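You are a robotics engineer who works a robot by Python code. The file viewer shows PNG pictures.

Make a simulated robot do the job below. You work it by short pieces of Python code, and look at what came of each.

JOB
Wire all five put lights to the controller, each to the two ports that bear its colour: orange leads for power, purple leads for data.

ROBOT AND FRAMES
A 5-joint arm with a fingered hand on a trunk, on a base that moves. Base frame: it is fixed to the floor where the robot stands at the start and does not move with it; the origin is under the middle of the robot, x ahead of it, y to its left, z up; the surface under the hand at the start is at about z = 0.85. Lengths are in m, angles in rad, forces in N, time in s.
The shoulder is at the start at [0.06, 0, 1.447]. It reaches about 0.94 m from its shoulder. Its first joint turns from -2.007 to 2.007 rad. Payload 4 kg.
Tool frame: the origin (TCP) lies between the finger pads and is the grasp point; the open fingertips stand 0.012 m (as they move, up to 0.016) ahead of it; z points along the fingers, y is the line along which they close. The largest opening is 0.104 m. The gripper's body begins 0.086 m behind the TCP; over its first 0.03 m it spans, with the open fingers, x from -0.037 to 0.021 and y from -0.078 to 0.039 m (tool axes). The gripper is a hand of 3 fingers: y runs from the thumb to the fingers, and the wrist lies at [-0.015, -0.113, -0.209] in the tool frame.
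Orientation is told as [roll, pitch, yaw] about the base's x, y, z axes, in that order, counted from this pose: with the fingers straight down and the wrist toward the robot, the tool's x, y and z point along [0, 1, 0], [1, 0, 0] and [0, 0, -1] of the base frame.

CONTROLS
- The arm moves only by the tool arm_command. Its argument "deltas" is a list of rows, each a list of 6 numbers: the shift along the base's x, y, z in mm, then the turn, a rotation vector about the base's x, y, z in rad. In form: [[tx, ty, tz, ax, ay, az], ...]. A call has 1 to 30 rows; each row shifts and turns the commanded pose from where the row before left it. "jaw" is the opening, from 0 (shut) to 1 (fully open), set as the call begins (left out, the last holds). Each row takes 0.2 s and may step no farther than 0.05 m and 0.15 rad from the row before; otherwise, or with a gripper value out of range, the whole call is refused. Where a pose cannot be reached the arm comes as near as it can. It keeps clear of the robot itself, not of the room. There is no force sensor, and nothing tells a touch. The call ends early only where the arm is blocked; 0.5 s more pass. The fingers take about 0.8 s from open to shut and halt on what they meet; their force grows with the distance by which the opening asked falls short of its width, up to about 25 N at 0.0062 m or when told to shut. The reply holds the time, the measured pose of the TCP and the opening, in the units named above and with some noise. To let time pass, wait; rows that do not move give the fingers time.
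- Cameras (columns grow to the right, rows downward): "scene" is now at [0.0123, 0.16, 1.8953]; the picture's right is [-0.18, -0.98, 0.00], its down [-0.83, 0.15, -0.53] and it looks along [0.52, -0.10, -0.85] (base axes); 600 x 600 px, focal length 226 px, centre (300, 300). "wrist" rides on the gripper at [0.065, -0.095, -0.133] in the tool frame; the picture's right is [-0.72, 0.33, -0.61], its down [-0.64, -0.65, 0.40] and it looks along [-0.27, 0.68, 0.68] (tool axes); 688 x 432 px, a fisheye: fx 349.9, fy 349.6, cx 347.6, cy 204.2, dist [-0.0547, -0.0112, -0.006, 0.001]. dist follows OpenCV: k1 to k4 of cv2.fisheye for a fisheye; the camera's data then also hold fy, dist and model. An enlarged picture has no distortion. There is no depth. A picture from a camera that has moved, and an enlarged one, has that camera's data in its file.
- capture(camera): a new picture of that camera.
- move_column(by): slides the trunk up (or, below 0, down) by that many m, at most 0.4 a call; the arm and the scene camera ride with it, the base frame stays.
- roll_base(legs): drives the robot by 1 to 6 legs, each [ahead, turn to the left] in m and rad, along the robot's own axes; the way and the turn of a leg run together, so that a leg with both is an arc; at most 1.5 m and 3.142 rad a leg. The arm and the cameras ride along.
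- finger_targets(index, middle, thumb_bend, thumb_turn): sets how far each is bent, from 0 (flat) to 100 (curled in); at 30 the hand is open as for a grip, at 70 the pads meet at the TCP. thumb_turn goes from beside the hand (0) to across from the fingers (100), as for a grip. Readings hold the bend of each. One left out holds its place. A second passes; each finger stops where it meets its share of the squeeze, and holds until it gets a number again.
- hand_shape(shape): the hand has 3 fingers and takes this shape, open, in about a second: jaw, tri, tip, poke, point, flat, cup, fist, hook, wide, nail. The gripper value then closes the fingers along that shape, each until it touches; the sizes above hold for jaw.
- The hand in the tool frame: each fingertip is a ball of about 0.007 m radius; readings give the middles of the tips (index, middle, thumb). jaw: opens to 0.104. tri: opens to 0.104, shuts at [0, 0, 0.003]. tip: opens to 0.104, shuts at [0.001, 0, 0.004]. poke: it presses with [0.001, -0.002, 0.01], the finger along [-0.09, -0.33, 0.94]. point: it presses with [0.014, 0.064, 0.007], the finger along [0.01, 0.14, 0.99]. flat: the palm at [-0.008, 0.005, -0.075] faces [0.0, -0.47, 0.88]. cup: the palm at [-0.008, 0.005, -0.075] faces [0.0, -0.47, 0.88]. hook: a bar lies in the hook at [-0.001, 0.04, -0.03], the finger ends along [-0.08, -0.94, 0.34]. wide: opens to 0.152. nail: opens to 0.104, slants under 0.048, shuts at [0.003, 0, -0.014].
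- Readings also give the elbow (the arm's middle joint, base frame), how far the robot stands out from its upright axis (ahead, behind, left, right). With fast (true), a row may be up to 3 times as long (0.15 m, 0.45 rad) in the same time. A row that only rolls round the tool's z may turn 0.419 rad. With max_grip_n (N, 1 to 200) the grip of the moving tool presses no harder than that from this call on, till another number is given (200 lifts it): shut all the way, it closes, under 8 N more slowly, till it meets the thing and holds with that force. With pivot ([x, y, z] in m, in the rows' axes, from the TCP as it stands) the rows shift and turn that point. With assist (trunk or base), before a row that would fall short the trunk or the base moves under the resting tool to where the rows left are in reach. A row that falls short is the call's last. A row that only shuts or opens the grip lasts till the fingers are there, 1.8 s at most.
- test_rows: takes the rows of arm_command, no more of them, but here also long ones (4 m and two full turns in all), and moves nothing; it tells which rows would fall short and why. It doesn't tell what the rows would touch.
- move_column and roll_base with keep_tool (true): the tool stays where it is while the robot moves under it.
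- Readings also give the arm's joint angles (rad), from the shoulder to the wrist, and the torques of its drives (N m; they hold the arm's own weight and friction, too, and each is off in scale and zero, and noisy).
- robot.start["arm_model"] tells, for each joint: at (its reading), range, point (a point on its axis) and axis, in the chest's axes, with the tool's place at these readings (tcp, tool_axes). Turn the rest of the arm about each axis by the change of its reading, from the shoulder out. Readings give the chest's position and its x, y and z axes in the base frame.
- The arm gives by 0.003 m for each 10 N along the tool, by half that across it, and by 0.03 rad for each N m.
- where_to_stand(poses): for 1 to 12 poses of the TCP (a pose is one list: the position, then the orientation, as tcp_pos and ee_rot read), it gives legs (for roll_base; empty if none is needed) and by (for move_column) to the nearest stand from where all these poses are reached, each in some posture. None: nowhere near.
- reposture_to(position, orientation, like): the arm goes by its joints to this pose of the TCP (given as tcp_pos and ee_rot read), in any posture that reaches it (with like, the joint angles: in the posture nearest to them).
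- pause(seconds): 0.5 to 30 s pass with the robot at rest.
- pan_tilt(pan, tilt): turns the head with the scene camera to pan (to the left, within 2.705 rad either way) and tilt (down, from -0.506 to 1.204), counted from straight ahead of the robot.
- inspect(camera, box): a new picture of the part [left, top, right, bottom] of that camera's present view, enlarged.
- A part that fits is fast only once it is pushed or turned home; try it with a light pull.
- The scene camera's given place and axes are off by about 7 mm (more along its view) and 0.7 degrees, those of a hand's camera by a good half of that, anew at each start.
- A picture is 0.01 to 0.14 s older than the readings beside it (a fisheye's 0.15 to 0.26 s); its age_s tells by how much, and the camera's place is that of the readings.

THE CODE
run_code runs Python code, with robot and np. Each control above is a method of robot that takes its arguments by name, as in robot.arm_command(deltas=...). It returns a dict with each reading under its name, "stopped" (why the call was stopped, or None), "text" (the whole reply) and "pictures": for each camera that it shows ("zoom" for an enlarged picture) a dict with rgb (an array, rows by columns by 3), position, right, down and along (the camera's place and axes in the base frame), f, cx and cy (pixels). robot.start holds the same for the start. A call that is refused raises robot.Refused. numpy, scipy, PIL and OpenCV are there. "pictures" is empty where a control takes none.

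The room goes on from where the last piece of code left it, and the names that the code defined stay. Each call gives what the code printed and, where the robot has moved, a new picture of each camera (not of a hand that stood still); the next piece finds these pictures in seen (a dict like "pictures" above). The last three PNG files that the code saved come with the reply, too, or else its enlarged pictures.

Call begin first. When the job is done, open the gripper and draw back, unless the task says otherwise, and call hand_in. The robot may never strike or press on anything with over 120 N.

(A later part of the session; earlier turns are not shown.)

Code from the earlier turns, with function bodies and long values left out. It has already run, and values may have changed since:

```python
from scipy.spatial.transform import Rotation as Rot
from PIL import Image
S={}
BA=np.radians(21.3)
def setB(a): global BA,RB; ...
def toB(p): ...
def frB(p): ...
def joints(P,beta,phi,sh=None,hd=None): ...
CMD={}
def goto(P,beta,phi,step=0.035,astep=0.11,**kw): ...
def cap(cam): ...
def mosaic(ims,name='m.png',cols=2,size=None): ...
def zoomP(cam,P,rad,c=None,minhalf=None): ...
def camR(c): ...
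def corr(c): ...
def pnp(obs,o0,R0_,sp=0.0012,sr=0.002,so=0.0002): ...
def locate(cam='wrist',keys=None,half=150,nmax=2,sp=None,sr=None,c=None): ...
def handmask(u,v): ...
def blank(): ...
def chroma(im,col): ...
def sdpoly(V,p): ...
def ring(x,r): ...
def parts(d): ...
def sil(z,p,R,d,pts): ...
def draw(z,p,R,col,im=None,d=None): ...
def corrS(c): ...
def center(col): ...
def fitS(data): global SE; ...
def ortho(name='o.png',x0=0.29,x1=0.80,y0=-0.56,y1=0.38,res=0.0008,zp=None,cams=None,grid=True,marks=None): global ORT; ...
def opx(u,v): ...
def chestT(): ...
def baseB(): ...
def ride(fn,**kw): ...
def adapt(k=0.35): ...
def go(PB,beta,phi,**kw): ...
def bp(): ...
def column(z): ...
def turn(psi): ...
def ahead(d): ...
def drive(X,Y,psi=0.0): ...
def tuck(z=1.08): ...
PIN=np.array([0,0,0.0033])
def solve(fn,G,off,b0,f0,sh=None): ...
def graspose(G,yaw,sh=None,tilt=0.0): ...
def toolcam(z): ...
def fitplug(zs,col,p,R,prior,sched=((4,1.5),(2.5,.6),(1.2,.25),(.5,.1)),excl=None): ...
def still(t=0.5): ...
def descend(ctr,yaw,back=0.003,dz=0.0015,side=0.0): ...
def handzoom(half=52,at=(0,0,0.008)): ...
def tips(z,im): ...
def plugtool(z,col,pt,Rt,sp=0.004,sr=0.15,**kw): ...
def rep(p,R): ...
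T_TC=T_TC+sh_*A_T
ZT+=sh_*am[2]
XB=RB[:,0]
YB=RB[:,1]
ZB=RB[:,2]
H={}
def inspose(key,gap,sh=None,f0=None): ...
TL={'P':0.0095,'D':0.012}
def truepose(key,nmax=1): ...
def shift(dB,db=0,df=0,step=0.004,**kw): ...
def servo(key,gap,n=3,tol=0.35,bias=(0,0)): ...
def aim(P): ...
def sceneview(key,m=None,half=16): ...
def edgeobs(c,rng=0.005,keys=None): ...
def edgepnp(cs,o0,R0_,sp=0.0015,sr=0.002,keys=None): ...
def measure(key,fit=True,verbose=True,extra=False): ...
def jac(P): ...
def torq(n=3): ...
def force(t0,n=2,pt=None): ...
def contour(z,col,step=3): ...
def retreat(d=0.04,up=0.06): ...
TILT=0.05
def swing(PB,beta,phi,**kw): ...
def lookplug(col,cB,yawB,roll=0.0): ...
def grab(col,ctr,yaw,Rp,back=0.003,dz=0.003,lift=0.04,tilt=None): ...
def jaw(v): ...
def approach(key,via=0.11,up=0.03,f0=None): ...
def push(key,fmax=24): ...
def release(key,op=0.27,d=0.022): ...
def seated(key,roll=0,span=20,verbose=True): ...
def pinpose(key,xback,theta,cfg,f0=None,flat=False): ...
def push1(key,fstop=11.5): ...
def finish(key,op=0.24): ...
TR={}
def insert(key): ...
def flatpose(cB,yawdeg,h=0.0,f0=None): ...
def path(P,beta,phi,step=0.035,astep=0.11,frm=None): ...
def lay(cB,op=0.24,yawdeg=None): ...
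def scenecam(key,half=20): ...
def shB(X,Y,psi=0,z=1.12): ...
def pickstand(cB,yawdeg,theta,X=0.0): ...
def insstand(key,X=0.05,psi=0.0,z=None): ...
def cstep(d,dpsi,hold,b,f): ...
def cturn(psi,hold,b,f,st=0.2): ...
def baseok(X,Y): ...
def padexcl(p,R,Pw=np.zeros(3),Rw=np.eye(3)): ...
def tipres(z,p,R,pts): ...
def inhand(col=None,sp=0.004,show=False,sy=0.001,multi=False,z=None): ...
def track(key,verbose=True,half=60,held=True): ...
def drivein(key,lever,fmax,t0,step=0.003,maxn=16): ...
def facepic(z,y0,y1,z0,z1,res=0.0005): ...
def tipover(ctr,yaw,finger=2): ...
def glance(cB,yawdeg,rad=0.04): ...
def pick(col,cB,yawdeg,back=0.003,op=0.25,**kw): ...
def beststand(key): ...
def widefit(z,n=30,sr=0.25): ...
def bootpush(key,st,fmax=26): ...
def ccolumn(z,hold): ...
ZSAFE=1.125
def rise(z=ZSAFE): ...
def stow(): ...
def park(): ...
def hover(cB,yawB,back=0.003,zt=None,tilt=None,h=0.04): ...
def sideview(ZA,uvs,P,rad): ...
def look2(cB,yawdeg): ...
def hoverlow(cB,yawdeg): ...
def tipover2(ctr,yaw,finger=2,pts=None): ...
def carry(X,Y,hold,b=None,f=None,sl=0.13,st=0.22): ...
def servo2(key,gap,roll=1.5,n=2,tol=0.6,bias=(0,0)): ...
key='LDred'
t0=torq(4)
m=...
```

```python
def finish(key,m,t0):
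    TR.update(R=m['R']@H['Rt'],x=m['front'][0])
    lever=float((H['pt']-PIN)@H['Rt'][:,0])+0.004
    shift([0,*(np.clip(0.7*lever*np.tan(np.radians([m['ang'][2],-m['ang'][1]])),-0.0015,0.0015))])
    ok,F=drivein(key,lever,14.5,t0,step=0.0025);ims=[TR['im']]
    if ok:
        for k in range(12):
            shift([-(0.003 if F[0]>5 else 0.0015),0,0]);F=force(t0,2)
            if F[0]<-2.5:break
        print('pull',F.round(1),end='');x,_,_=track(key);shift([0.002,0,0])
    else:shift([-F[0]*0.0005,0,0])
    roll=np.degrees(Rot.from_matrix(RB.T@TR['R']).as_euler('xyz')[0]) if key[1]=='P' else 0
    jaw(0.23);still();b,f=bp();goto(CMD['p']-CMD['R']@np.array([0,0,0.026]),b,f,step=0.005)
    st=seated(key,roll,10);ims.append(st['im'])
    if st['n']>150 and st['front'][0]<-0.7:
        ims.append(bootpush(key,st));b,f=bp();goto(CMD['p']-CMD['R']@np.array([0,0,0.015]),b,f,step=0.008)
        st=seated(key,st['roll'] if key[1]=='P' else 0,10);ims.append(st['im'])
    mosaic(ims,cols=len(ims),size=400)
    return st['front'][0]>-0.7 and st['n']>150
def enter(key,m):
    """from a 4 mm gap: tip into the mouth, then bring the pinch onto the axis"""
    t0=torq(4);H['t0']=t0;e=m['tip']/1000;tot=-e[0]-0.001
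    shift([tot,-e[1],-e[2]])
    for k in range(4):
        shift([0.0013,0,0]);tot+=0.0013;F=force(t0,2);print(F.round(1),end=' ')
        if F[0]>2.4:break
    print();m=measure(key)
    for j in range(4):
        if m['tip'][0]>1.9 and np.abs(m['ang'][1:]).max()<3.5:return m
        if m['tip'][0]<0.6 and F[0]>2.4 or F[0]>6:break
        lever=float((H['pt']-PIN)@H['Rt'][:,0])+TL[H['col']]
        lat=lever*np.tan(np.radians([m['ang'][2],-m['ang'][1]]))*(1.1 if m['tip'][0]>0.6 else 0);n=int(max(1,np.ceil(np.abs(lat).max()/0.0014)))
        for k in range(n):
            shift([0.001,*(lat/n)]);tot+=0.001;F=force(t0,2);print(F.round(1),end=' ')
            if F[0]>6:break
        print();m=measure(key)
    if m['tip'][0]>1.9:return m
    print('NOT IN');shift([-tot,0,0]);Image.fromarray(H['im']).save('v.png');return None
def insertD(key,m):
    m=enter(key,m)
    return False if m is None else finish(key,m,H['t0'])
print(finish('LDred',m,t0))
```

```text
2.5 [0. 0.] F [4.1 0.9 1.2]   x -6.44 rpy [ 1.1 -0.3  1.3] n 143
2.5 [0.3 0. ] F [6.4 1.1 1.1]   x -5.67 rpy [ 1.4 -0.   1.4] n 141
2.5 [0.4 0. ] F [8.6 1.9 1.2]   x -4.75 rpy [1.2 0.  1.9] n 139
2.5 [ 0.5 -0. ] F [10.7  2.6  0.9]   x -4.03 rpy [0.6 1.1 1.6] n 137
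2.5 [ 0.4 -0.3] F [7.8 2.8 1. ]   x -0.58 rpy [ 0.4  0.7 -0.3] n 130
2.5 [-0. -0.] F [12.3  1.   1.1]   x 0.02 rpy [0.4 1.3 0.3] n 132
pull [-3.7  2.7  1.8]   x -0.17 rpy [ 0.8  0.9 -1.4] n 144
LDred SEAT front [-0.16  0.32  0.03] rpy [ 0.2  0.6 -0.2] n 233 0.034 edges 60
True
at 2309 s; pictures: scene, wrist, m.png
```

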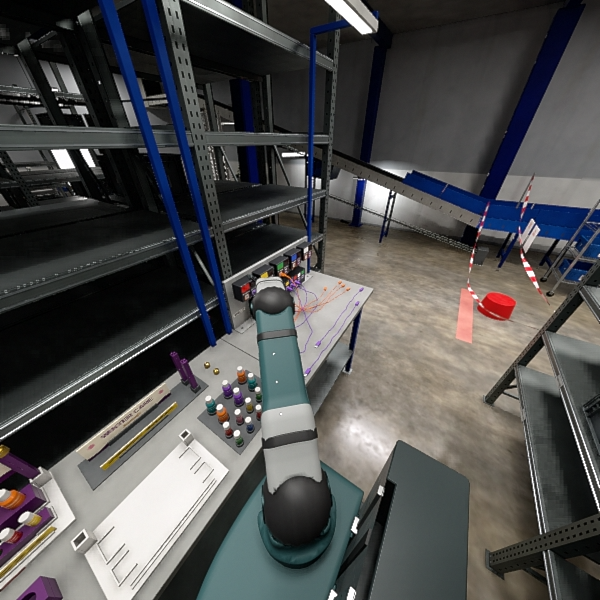

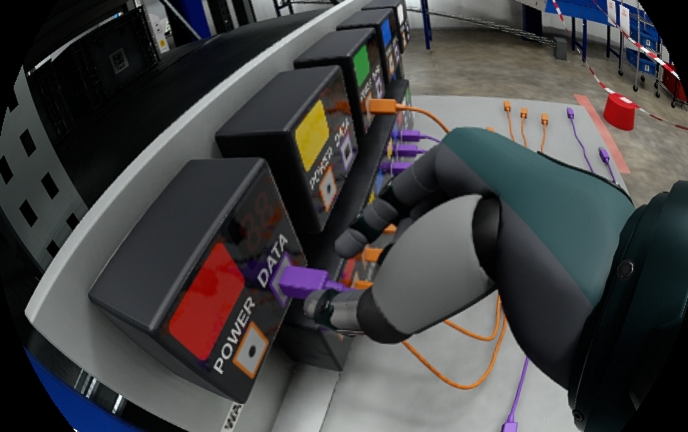

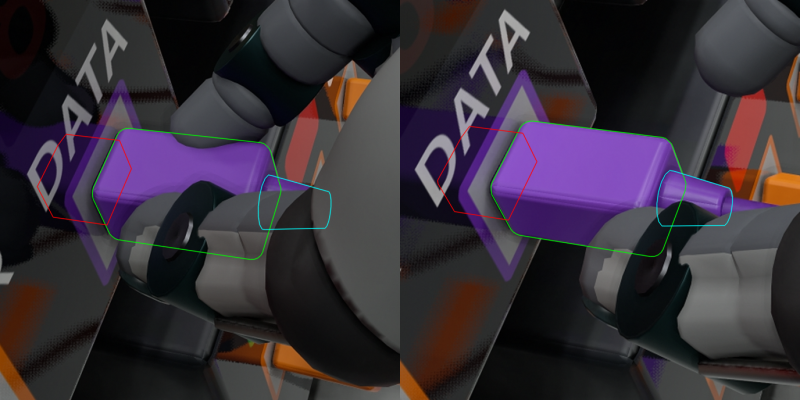

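```python
retreat(0.04,0.03);stow()
Y,g=pickstand([0.462,0.252],100,51,0.03)
drive(0.03,Y,0.0);stow();column(1.07);park();ortho()
```

```text
stand 0.03 -0.4 theta 50.8 cfg 1 q [-0.9959  1.1906  0.      1.3996  0.     -0.4558  1.1569] camz 1.003
base [ 0.0305 -0.3976 -0.0077] [0.167, -0.3619, 0.36] [0.1717, -0.3599, 1.1787]
at 2345 s; pictures: scene, wrist, o.png
```

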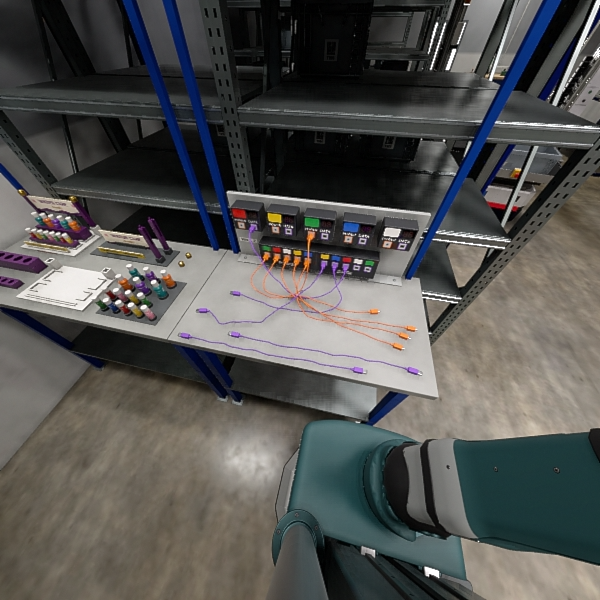

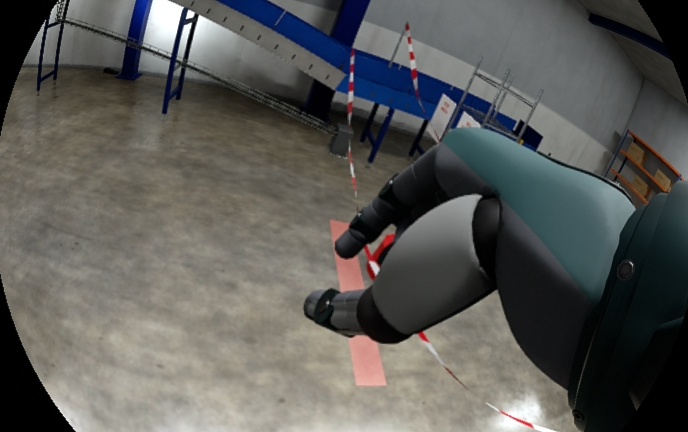

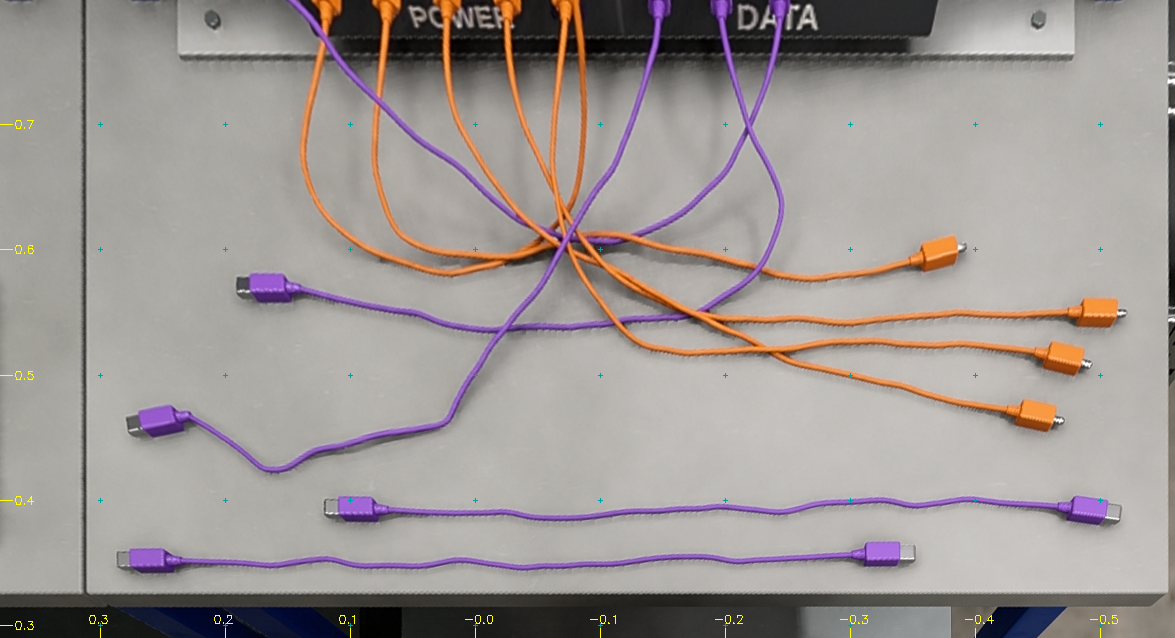

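```python
pick('D',[0.463,0.254],101,back=0.003,op=0.23)
mosaic([H['look'],H['im']],cols=2,size=500)
print(insstand('LDyel',0.055,z=1.18))
```

```text
grasp theta 48.2 cfg 1 q [-1.0029  0.9402  0.      1.4979  0.     -0.2708  1.1195] cam z 1.006
plug [0.4613 0.2504 0.8588] yaw 102.2 tilt [ 0.7 -0.1] 255 0.047
down to -0.0005 F [-0.8 -0.5 -1.1]
expected [10.2738 -0.284  17.0399]
[ 9.5594 -0.6246 16.0377] n 160 0.026 width 0.0136
held: theta 46.0 skew -1.8 roll -1.8 pinch in plug frame [-15.6085   0.0743   2.982 ]
insert stand 0.055 0.592 q [0.816  1.1749 0.     0.7363 0.     0.2765 1.0788] cam [0.6865 0.0802 1.2002]
(0.5919753838106028, array([0.816 , 1.1749, 0.    , 0.7363, 0.    , 0.2765, 1.0788]))
at 2370 s; pictures: scene, wrist, m.png
```

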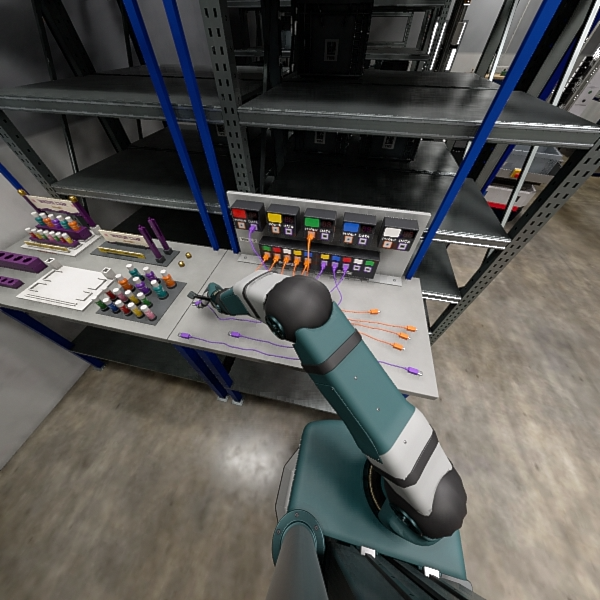

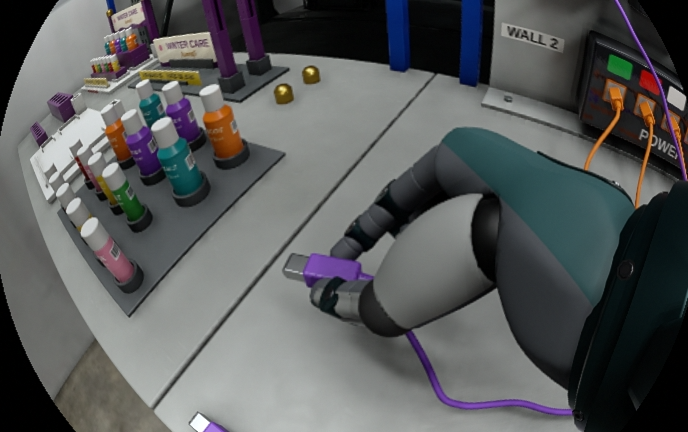

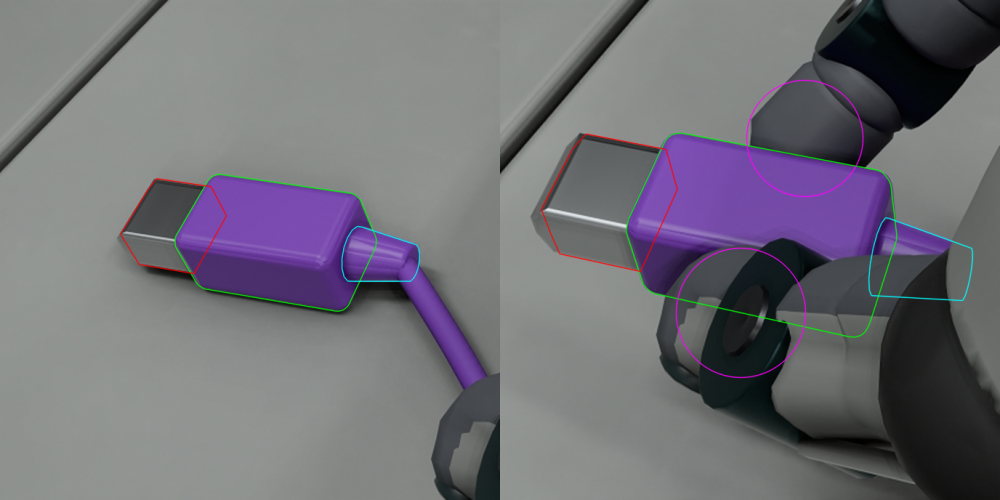

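```python
print(S['gripper_width'],S['fingertips'])
hold=[0.47,0.08,0.95]
go([0.46,0.22,0.95],*bp(),step=0.015);go(hold,0.6,1.1,step=0.02);inhand(show=True)
ccolumn(1.18,hold)
carry(0.054,0.57,hold,0.6,1.1)
inhand(show=True);I=inspose('LDyel',0);print(I['roll'],I['q'])
aim(frB([0.6,0.0,0.93]));still()
```

```text
0.0136 [[0.0011, 0.0124, 0.0038], [-0.0086, -0.0026, -0.0582], [0.0006, -0.013, 0.0017]]
[10.2544  0.5235 16.5922] n 146 0.029 width 0.0115
held: theta 44.9 skew 2.4 roll -1.8 pinch in plug frame [-15.5337   0.1153   3.3918]
base [0.0532 0.5711 0.0012]
[10.4507 -0.8186 17.9443] n 177 0.047 width 0.009
held: theta 47.8 skew -2.0 roll 0.2 pinch in plug frame [-17.3964   0.6089   2.7429]
1.2391800231900751 [0.8076 1.0625 0.     0.9759 0.     0.1076 1.0914]
at 2489 s; pictures: scene, wrist, 3449_zoom.png, 3540_zoom.png
```

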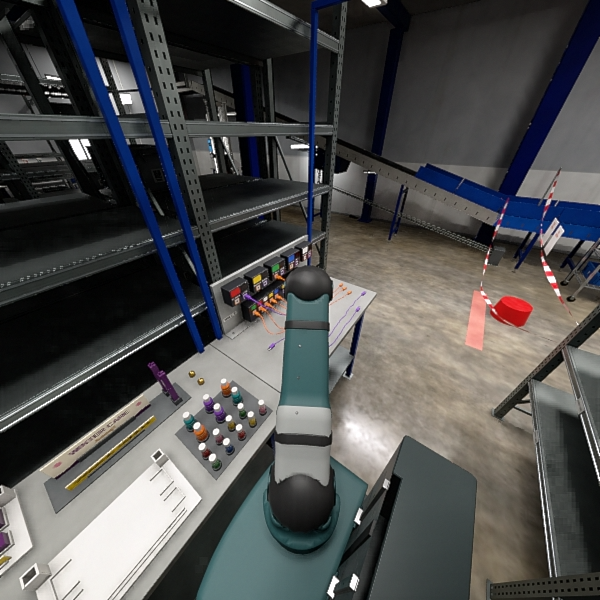

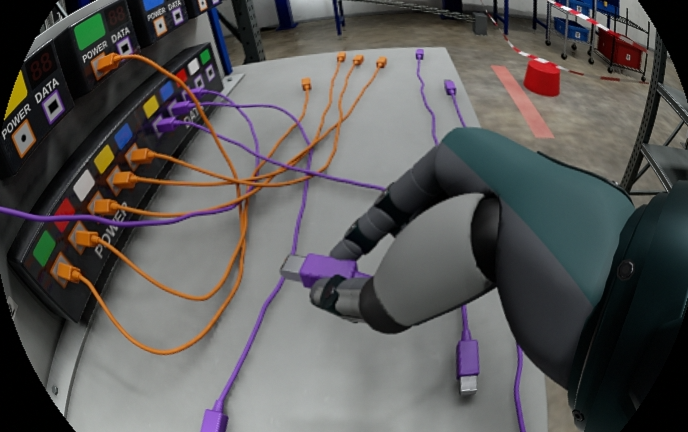

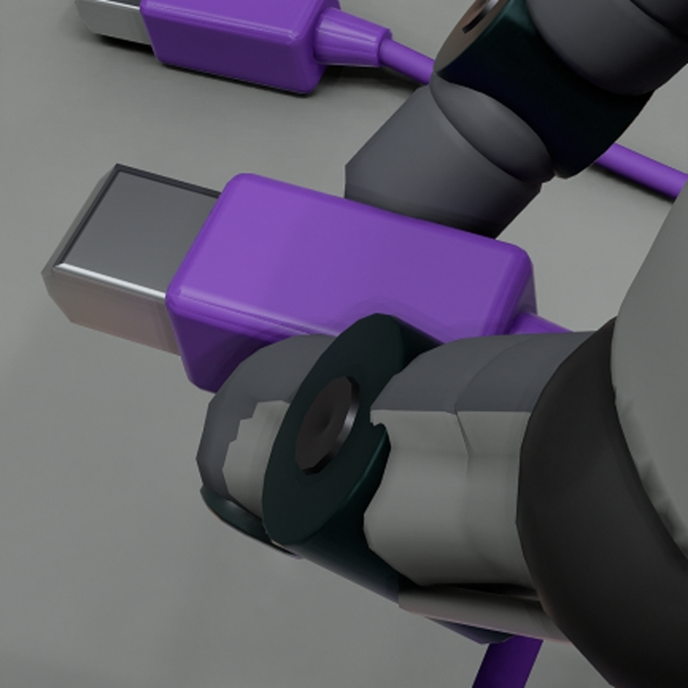

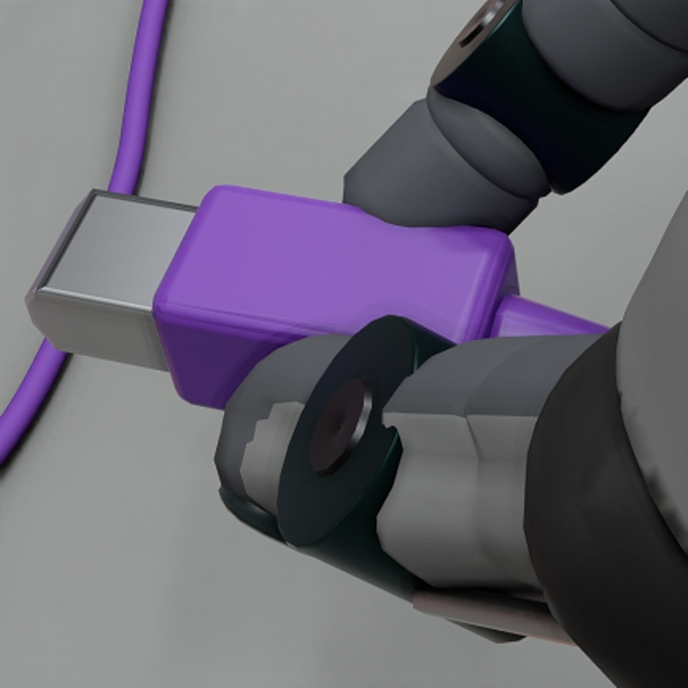

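```python
go([0.48,0.03,1.07],*bp(),step=0.02)
approach('LDyel',via=0.09,up=0.01)
m=servo2('LDyel',0.004,roll=1.0)
if np.abs(m['tip'][1:]).max()<1.2 and abs(m['ang'][0])<4:print(insertD('LDyel',m))
else:Image.fromarray(H['im']).save('v.png')
```

```text
roll 1.3 e 0.0229 q [0.807  1.0613 0.     0.9807 0.     0.1045 1.0919] cam [0.6709 0.0832 1.1962]
tip [-13.36  -0.72   0.03] front [-25.36  -0.71   0.01] rpy [ 0.4 -0.1 -0. ] edges 50 0.48 fit 191 off [-1.4 -0.6 -0.5]
tip [-4.49 -0.57 -0.42] front [-16.49  -0.59  -0.48] rpy [ 1.9 -0.3  0.1] edges 50 0.63 fit 188 off [-2.  -1.  -0.6]
[-0.   0.3  0.2] [0.3 0.6 0.5] [1.6 0.3 0.1] [1.7 0.8 0.6] 
tip [ 2.33  0.01 -0.29] front [-9.66 -0.11  0.22] rpy [0.9 2.4 0.6] edges 55 0.72 fit 182 off [-3.1 -0.8 -0. ]
2.5 [0. 0.] F [ 4.2  0.2 -0.1]   x -8.0 rpy [1.  3.1 2.2] n 161
2.5 [ 0.6 -0.8] F [4.8 1.2 0.3]   x -6.74 rpy [0.7 2.  1.8] n 159
2.5 [ 0.5 -0.5] F [6.7 2.6 0.5]   x -5.53 rpy [0.9 1.2 0.4] n 149
2.5 [ 0.  -0.3] F [ 9.7  1.5 -0.3]   x -4.45 rpy [0.4 0.3 1. ] n 145
2.5 [ 0. -0.] F [8.8 1.5 0.4]   x -0.94 rpy [ 1.   0.8 -0.1] n 143
2.5 [-0. -0.] F [11.   1.7  0.8]   x 0.01 rpy [1.4 1.  0. ] n 147
pull [-3.6  3.5 -0.6]   x -0.07 rpy [ 1.7 -0.3 -0.8] n 153
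LDyel SEAT front [-0.08  0.2  -0.11] rpy [ 1.6 -0.2 -0.4] n 244 0.035 edges 55
True
at 2527 s; pictures: scene, wrist, m.png
```

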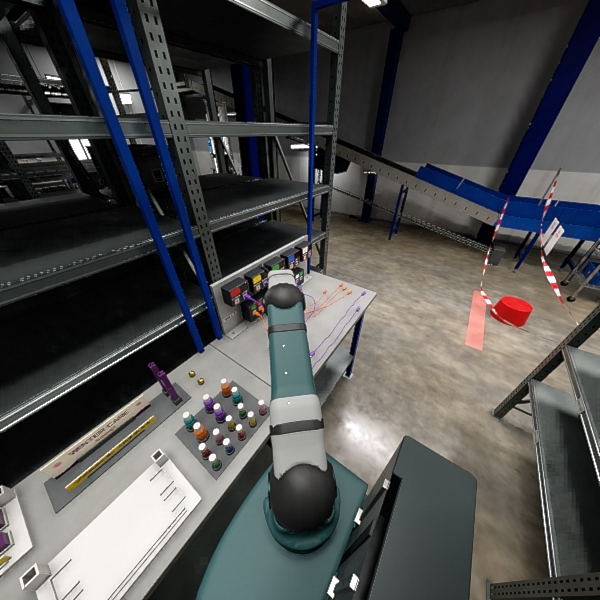

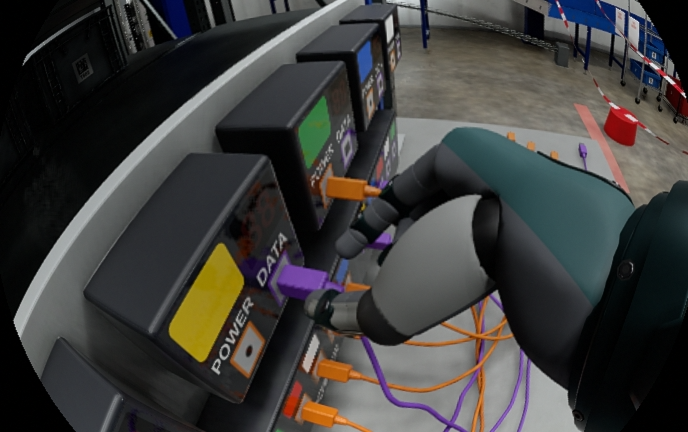

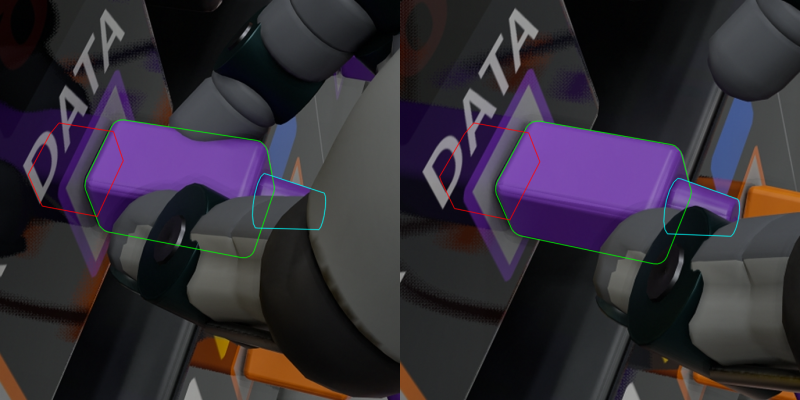

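```python
retreat(0.04,0.03);stow()
Y,g=pickstand([0.393,0.095],90,49,-0.04)
drive(-0.04,Y,0.0);stow();column(1.07);park();ortho()
a=robot.inspect(camera='scene',box=[215,190,395,370])['pictures']['zoom']['rgb'];Image.fromarray(a).save('c.png')
```

```text
stand -0.04 -0.36 theta 49.4 cfg 1 q [-0.8122  0.9755  0.      2.0312  0.     -0.8551  1.1377] camz 1.005
base [-0.0373 -0.3646 -0.    ] [0.0949, -0.3551, 0.37] [0.0966, -0.3535, 1.179]
at 2562 s; pictures: scene, wrist, o.png, c.png
```

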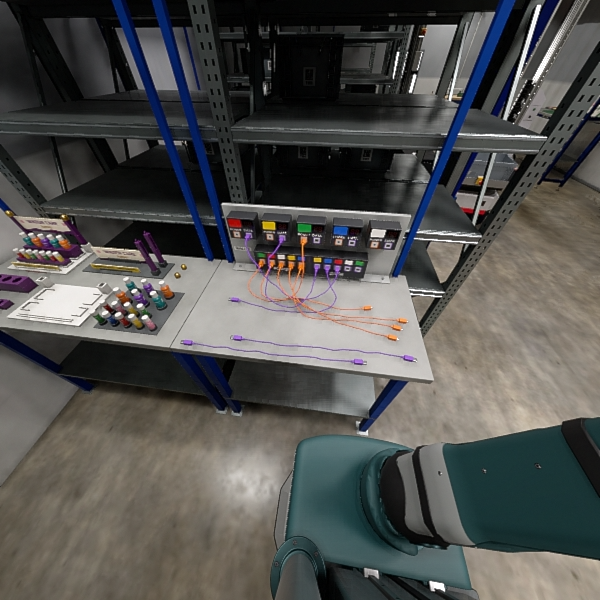

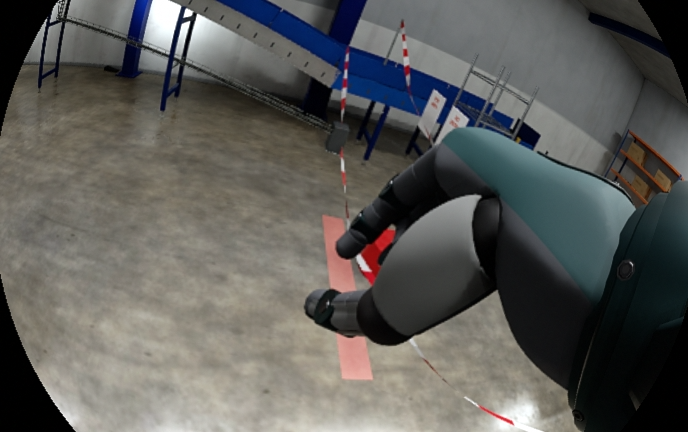

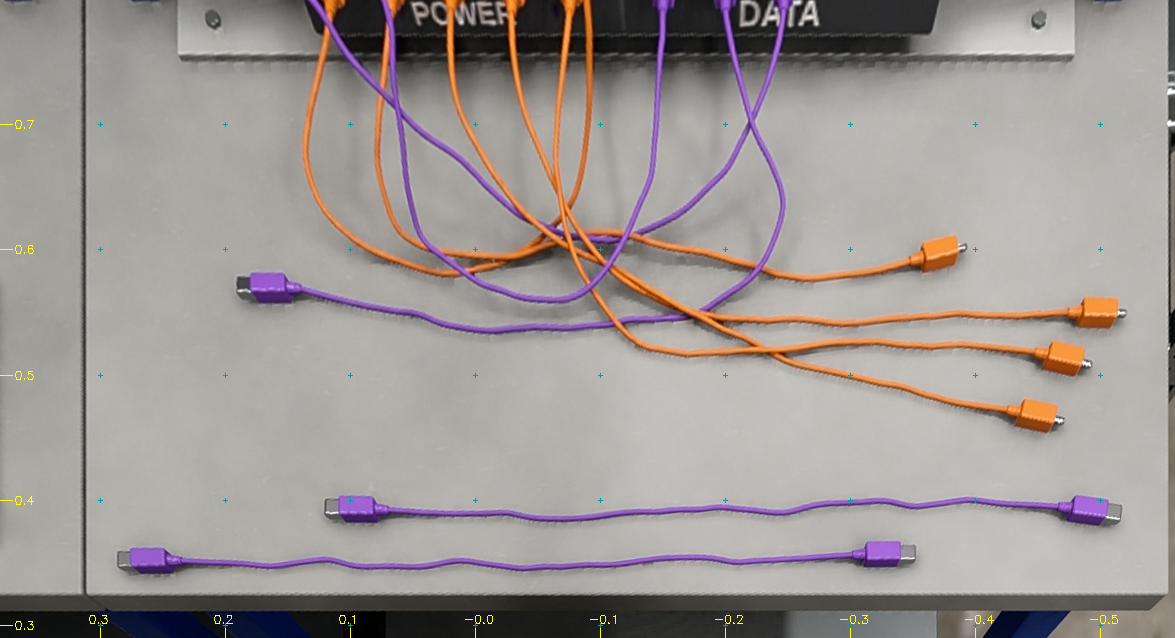

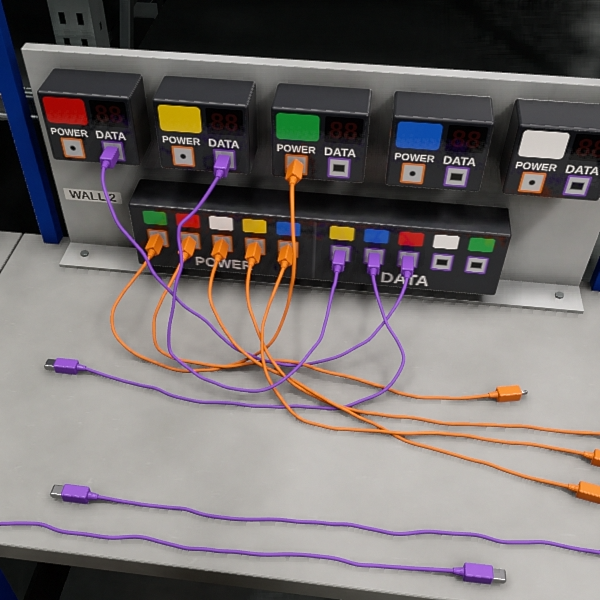

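```python
def hover2(cB,yawdeg,off=(-0.06,0,0.04),zt=None):
    yawB=np.radians(yawdeg);u=np.array([np.cos(yawB),np.sin(yawB),0]);G=frB(np.array([cB[0],cB[1],ZT+0.0095])-0.003*u)
    g=graspose(G,yawB+BA,tilt=TILT);print('grasp theta',round(g['theta'],1),'cfg',g['cfg'],'q',g['q'],'cam',toB(g['P']+g['R']@T_TC))
    assert g['q'] is not None and g['q'][3]>0.45 and g['e']<1e-3 and (g['P']+g['R']@T_TC)[2]>ZT+0.035
    Ph=toB(g['P'])+off;p=toB(CMD['p']);top=ZSAFE if zt is None else zt
    if np.linalg.norm(p[:2]-Ph[:2])>0.06:
        rise(top);swing([*Ph[:2],top],g['b'],g['f'])
    go(Ph,g['b'],g['f'],step=0.02);return g
def pick2(col,cB,yawdeg,off=(-0.06,0,0.04),back=0.003,op=0.23,**kw):
    jaw(op);hover2(cB,yawdeg,off)
    ctr,yaw,im,Rp,i=lookplug(col,cB,np.radians(yawdeg));H['look']=im;H['nref']=0
    assert i['n']>140,'poor fit'
    grab(col,ctr,yaw,Rp,back,**kw)
    assert 0.004<S['gripper_width']<0.0165 and H['n']>65,'poor grip'
pick2('D',[0.569,0.166],88,off=(-0.065,-0.01,0.04),lift=0.02);ims=[H['look'],H['im']];w=cap('wrist')['rgb'];Image.fromarray(w).save('a.png')
b,f=bp();go([0.50,0.175,0.885],b,f,step=0.012);go([0.465,0.18,0.885],b,f,step=0.012)
lay([0.462,0.182],op=0.23)
hoverlow([0.462,0.182],92);r0=lookplug('D',[0.462,0.182],np.radians(92));ims.append(r0[2])
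mosaic(ims,cols=3,size=400)
```

```text
grasp theta 41.9 cfg 1 q [-0.7169  0.9562  0.      1.3948  0.     -0.107   1.0229] cam [0.4788 0.1231 1.0115]
plug [0.5676 0.1629 0.8579] yaw 90.1 tilt [-0.  -0.1] 149 0.045
down to -0.0005 F [ 0.4 -0.2 -0.5]
expected [11.8367 -0.2746 15.7569]
[11.0211 -1.724  15.9908] n 160 0.034 width 0.0102
held: theta 38.4 skew -1.3 roll -1.8 pinch in plug frame [-15.9469  -0.4351   3.8172]
lay rpy [-0.  -0.  98.7] 0.7014121262043127 0.9460366303463692
laid at -0.001
grasp theta 47.6 cfg 1 q [-0.8344  0.8333  0.      1.7193  0.     -0.3782  1.1112] cam z 1.007
plug [0.4607 0.1831 0.8575] yaw 98.3 tilt [ 0.9 -0.9] 259 0.043
at 2604 s; pictures: scene, wrist, a.png, m.png
```

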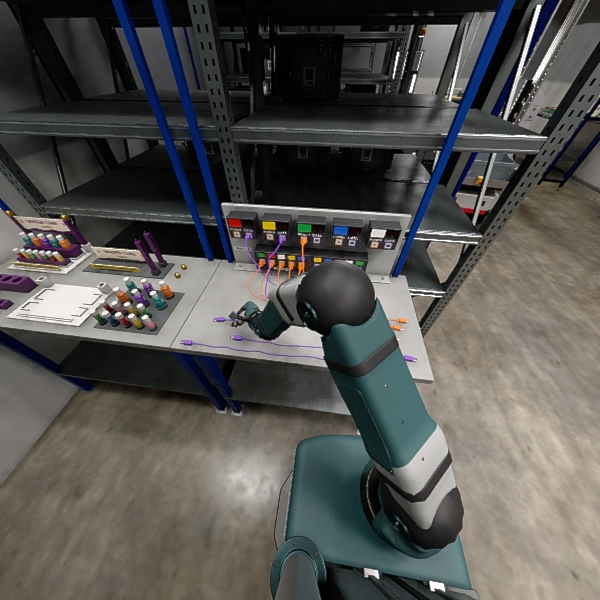

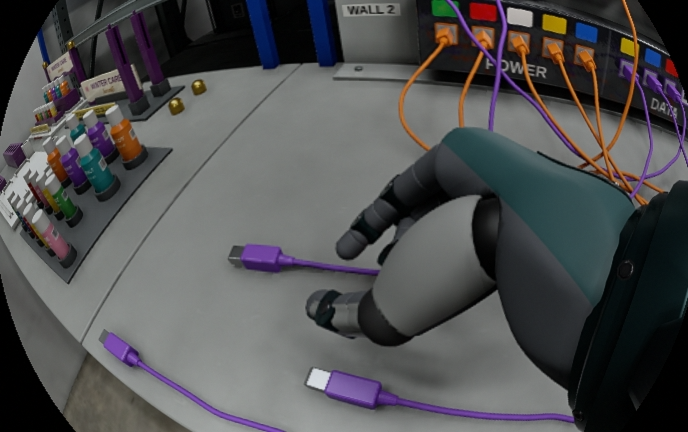

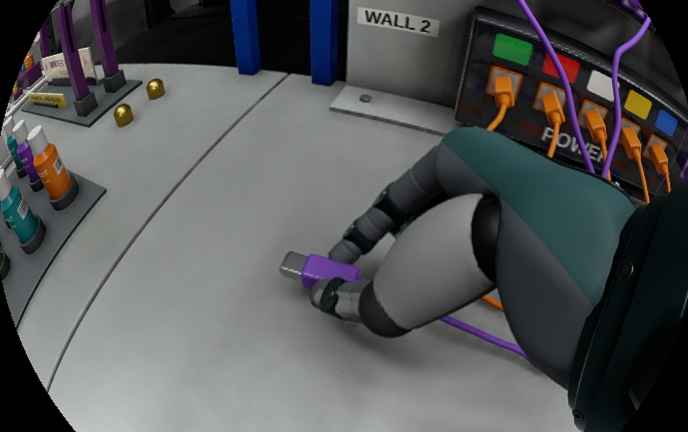

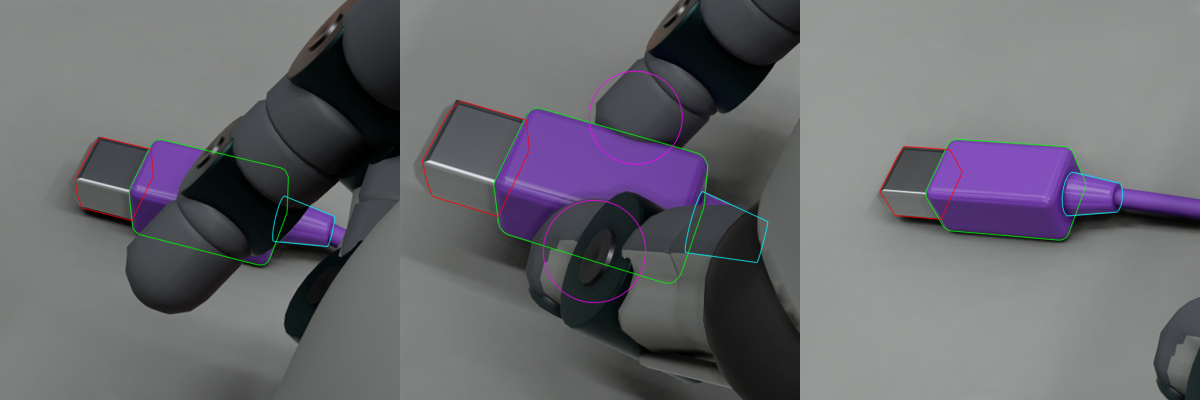

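```python
stow()
cB=opx(940,254);print(cB)
Y,g=pickstand(cB,-76,40,0.05)
drive(0.05,Y,0.0)
pick('P',cB,-76,back=0.003,op=0.23)
mosaic([H['look'],H['im']],cols=2,size=500)
for z in (1.07,1.18):
    I=inspose('LPred',0,shB(0.05,Y,0,z));print(I['roll'],I['q'],I['cam'],I['b'],I['f'])
```

```text
[ 0.5968 -0.372 ]
stand 0.05 -0.08 theta 40.7 cfg -1 q [ 0.4953  0.5617  0.      2.1245  0.     -0.4277 -1.0026] camz 0.926
base [ 0.0479 -0.0823 -0.0011] [0.0757, -0.057, 0.369] [0.0743, -0.0595, 1.0708]
grasp theta 40.2 cfg -1 q [ 0.4895  0.5624  0.      2.1195  0.     -0.4178 -0.9946] cam z 0.927
plug [ 0.5947 -0.3705  0.8576] yaw -75.9 tilt [-0.2  1.6] 196 0.054
down to -0.0005 F [-0.8 -0.   0.7]
expected [-11.3124  -0.2736  16.2404]
[-9.6081 -1.2823 15.7293] n 170 0.029 width 0.0118
held: theta 40.1 skew 0.2 roll -0.3 pinch in plug frame [-15.649    0.3117   3.1968]
-27.397602429450348 [-0.4477  0.5238  0.      1.4007  0.      0.6067 -1.5078] [0.5892 0.1212 1.1527] 0.960331945816653 -1.5077651548182094
-27.397602429450348 [-0.4477  0.6478  0.      1.5269  0.      0.3564 -1.5078] [0.5892 0.1212 1.1527] 0.960331945816653 -1.5077651548182094
at 2640 s; pictures: scene, wrist, m.png
```

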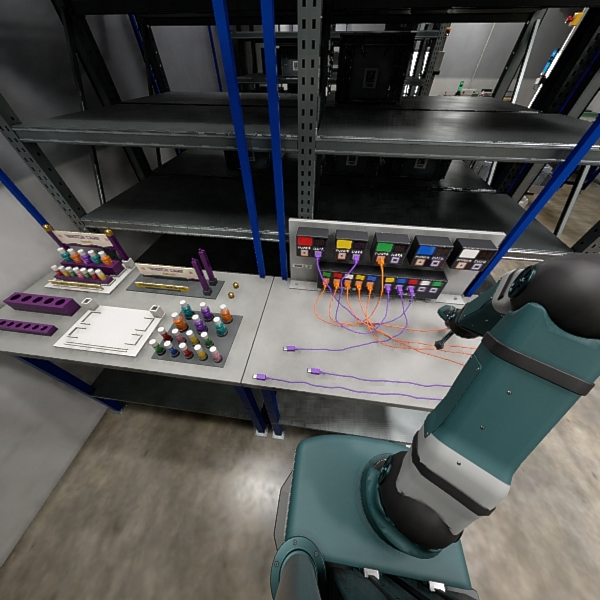

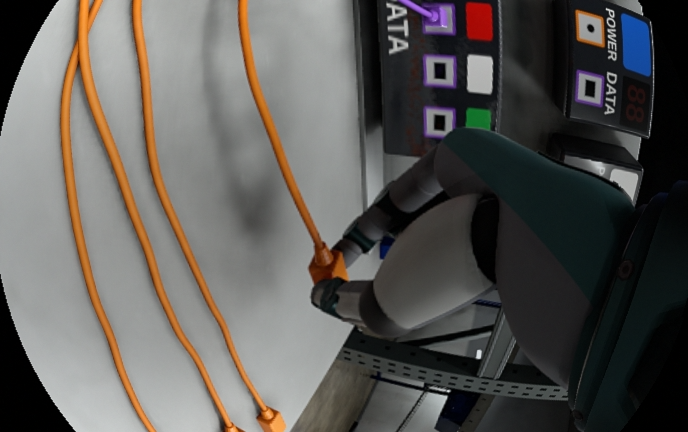

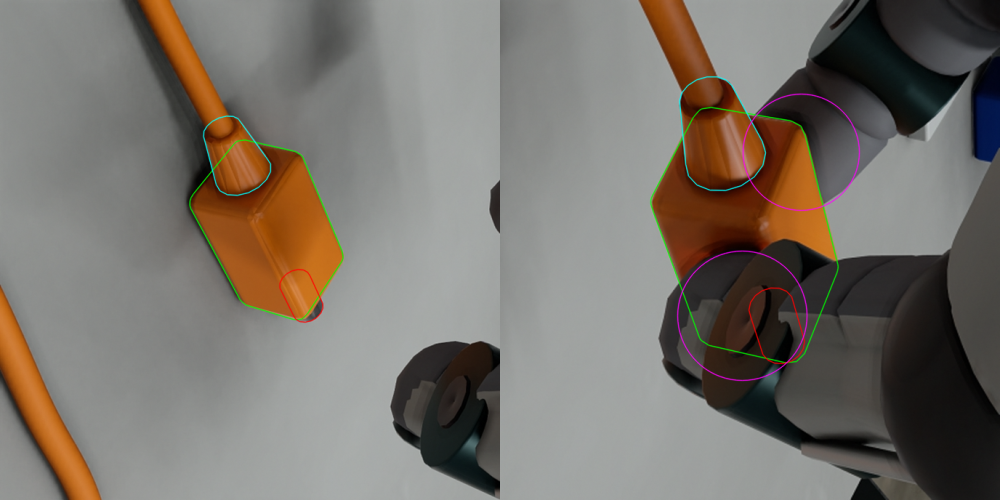

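```python
ims=[]
for p,b,f in (([0.55,-0.30,0.96],0.55,-1.05),([0.52,-0.18,1.05],0.55,-1.2),([0.53,-0.03,1.09],0.65,-1.35),([0.56,0.10,1.09],0.8,-1.5)):
    print(joints(frB(p),b,f));go(p,b,f,step=0.015,astep=0.08);still();ims.append(cap('wrist')['rgb']);inhand(show=True)
Image.fromarray(np.vstack([np.hstack(ims[:2]),np.hstack(ims[-2:])])).save('m.png')
aim(frB([0.6,-0.1,0.9]));still()
a=zoomP('scene',frB([0.6,-0.12,0.92]),0.3,corrS(cap('scene')))['rgb'];Image.fromarray(a).save('c.png')
```

```text
[ 0.4096  0.181   0.      2.4382  0.     -0.4985 -1.05  ]
[-9.3072 -1.3596 15.5511] n 160 0.039 width 0.0118
held: theta 40.0 skew -0.1 roll -1.5 pinch in plug frame [-15.5506   0.0237   3.2617]
[ 0.1668 -0.2587  0.      2.573   0.     -0.1935 -1.2   ]
[-8.537  -2.4623 15.2313] n 151 0.031 width 0.0119
held: theta 38.8 skew -4.5 roll -4.7 pinch in plug frame [-15.6832   0.2709   2.8637]
[-0.198  -0.3203  0.      2.4439  0.      0.0972 -1.35  ]
!! None ['out of reach, approached as far as the arm can: row 6 (row 6: joint 2, 3 at its end (1 is at the shoulder); short by 0.014 m and 0.052 rad)']
Traceback (most recent call last):
  File "code140", line 3, in <module>
    print(joints(frB(p),b,f));go(p,b,f,step=0.015,astep=0.08);still();ims.append(cap('wrist')['rgb']);inhand(show=True)
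                              ~~^^^^^^^^^^^^^^^^^^^^^^^^^^^^^
  File "code24", line 17, in go
    if r['bad']:raise RuntimeError('arm short')
                ^^^^^^^^^^^^^^^^^^^^^^^^^^^^^^^
RuntimeError: arm short
at 2648 s; pictures: scene, wrist, 3750_zoom.png, 3755_zoom.png
```

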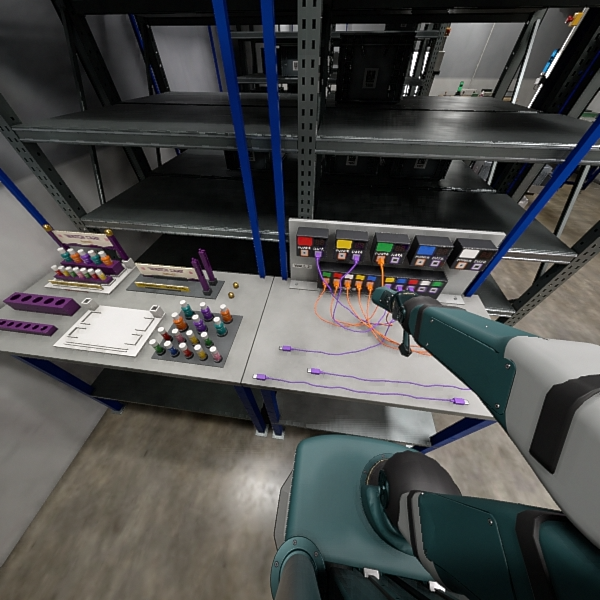

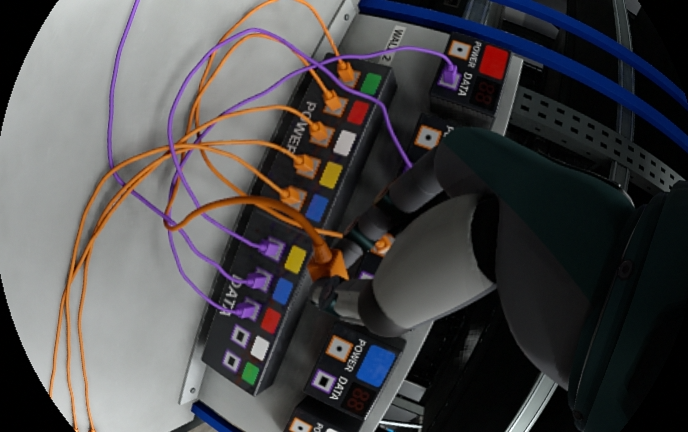

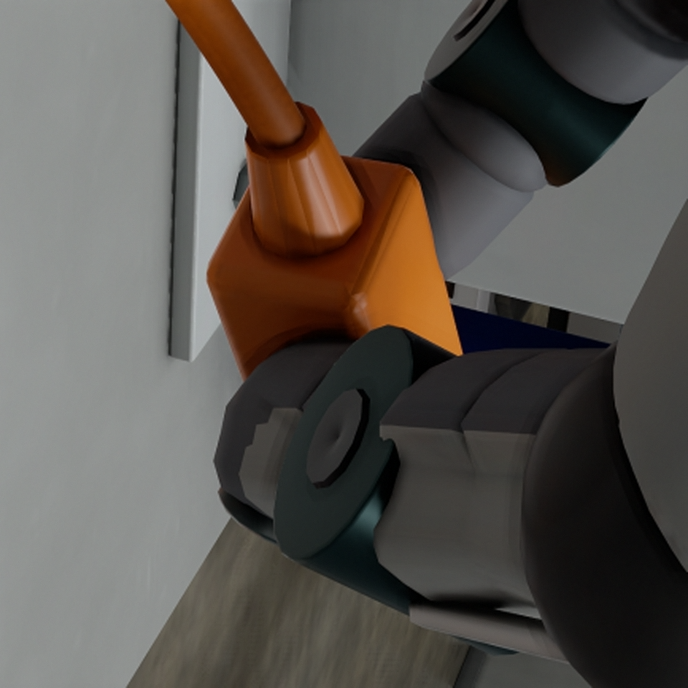

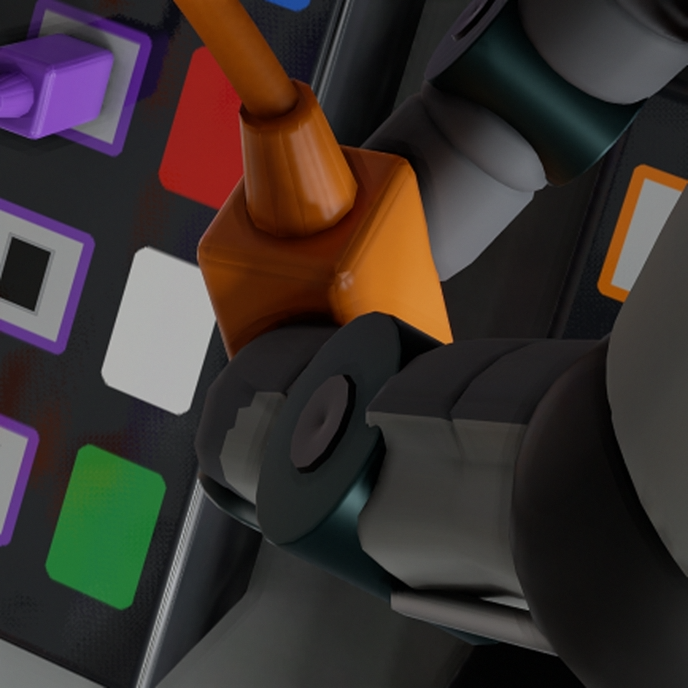

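```python
print(toB(CMD['p']),bp(),toB(np.array(S['tcp_pos'])))
hold=[0.55,-0.13,1.07];print(joints(frB(hold),0.45,-1.25))
go(hold,0.45,-1.25,step=0.012,astep=0.06);ccolumn(1.18,hold)
ims=[]
for p,b,f in (([0.55,-0.05,1.09],0.55,-1.35),([0.56,0.03,1.09],0.65,-1.4),([0.57,0.10,1.09],0.8,-1.5),([0.59,0.16,1.08],0.9,-1.5)):
    print(joints(frB(p),b,f));go(p,b,f,step=0.015,astep=0.08);still();ims.append(cap('wrist')['rgb']);inhand(show=True)
Image.fromarray(np.vstack([np.hstack(ims[:2]),np.hstack(ims[-2:])])).save('m.png')
aim(frB([0.6,-0.1,0.9]));still()
a=zoomP('scene',frB([0.6,-0.12,0.92]),0.3,corrS(cap('scene')))['rgb'];Image.fromarray(a).save('c.png')
```

```text
[ 0.5269 -0.111   1.0668] (np.float64(0.5955974212762059), np.float64(-1.2631325753386486)) [ 0.5269 -0.111   1.0668]
[ 0.0415 -0.2346  0.      2.555   0.     -0.2996 -1.25  ]
!! None ['out of reach, approached as far as the arm can: row 1 (row 1: joint 3 at its end (1 is at the shoulder); short by 0.02 m and 0.0 rad)']
Traceback (most recent call last):
  File "code141", line 3, in <module>
    go(hold,0.45,-1.25,step=0.012,astep=0.06);ccolumn(1.18,hold)
                                              ~~~~~~~^^^^^^^^^^^
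  File "code92", line 4, in ccolumn
    go(np.array(hold)-[0,0,d/n/2],b,f);ride(robot.move_column,by=float(d/n))
    ~~^^^^^^^^^^^^^^^^^^^^^^^^^^^^^^^^
  File "code24", line 17, in go
    if r['bad']:raise RuntimeError('arm short')
                ^^^^^^^^^^^^^^^^^^^^^^^^^^^^^^^
RuntimeError: arm short
at 2649 s; pictures: scene, wrist
```

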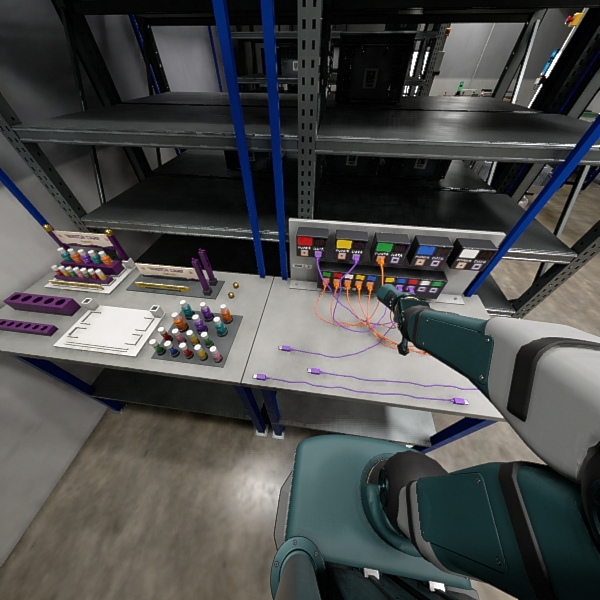

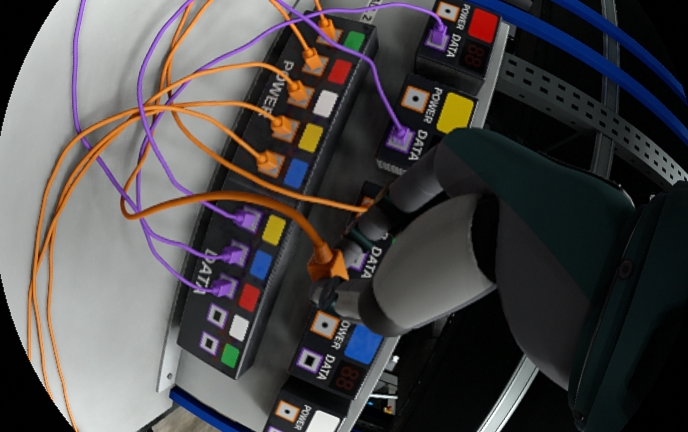

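```python
def okq(q):return q is not None and abs(q[0])<1.93 and -0.29<q[1]<2.6 and 0.3<q[3]<2.54 and abs(q[5])<1.98 and abs(q[6])<2.98
W=(([0.585,-0.11,1.09],0.5,-1.27),([0.59,-0.04,1.10],0.55,-1.35),([0.59,0.03,1.10],0.65,-1.4),([0.59,0.10,1.10],0.8,-1.5),([0.60,0.16,1.09],0.9,-1.5))
for p,b,f in W:q=joints(frB(p),b,f);print(q,okq(q));assert okq(q)
ims=[]
for p,b,f in W:
    go(p,b,f,step=0.015,astep=0.08);still();ims.append(cap('wrist')['rgb']);inhand(show=True)
Image.fromarray(np.vstack([np.hstack(ims[1:3]),np.hstack(ims[-2:])])).save('m.png')
aim(frB([0.6,-0.1,0.9]));still()
a=zoomP('scene',frB([0.6,-0.12,0.92]),0.3,corrS(cap('scene')))['rgb'];Image.fromarray(a).save('c.png')
```

```text
[-0.0045 -0.1722  0.      2.3998  0.     -0.1568 -1.27  ] True
[-0.1531 -0.1675  0.      2.3387  0.     -0.0504 -1.35  ] True
[-0.2952 -0.1179  0.      2.2378  0.      0.1009 -1.4   ] True
[-0.429  -0.0195  0.      2.068   0.      0.3223 -1.5   ] True
[-0.521   0.1219  0.      1.891   0.      0.4579 -1.5   ] True
[-9.5152 -1.9425 14.981 ] n 158 0.049 width 0.0118
held: theta 37.6 skew -2.5 roll -1.7 pinch in plug frame [-15.2651   0.2736   3.1199]
[-9.5274 -1.7029 14.9729] n 164 0.04 width 0.0118
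held: theta 37.5 skew -1.8 roll -1.5 pinch in plug frame [-15.2522   0.22     3.1413]
[-10.0116  -1.7412  14.5512] n 164 0.041 width 0.0118
held: theta 35.7 skew -1.4 roll -0.7 pinch in plug frame [-15.2916   0.3117   3.0002]
[-11.0666  -1.5847  13.8592] n 159 0.029 width 0.0118
held: theta 32.0 skew -0.7 roll 0.7 pinch in plug frame [-15.589    0.2708   2.8357]
[-11.6303  -1.0027  13.8483] n 157 0.037 width 0.0118
held: theta 29.8 skew 0.6 roll 1.4 pinch in plug frame [-15.3835  -0.08     3.4659]
at 2662 s; pictures: scene, wrist, m.png, c.png
```

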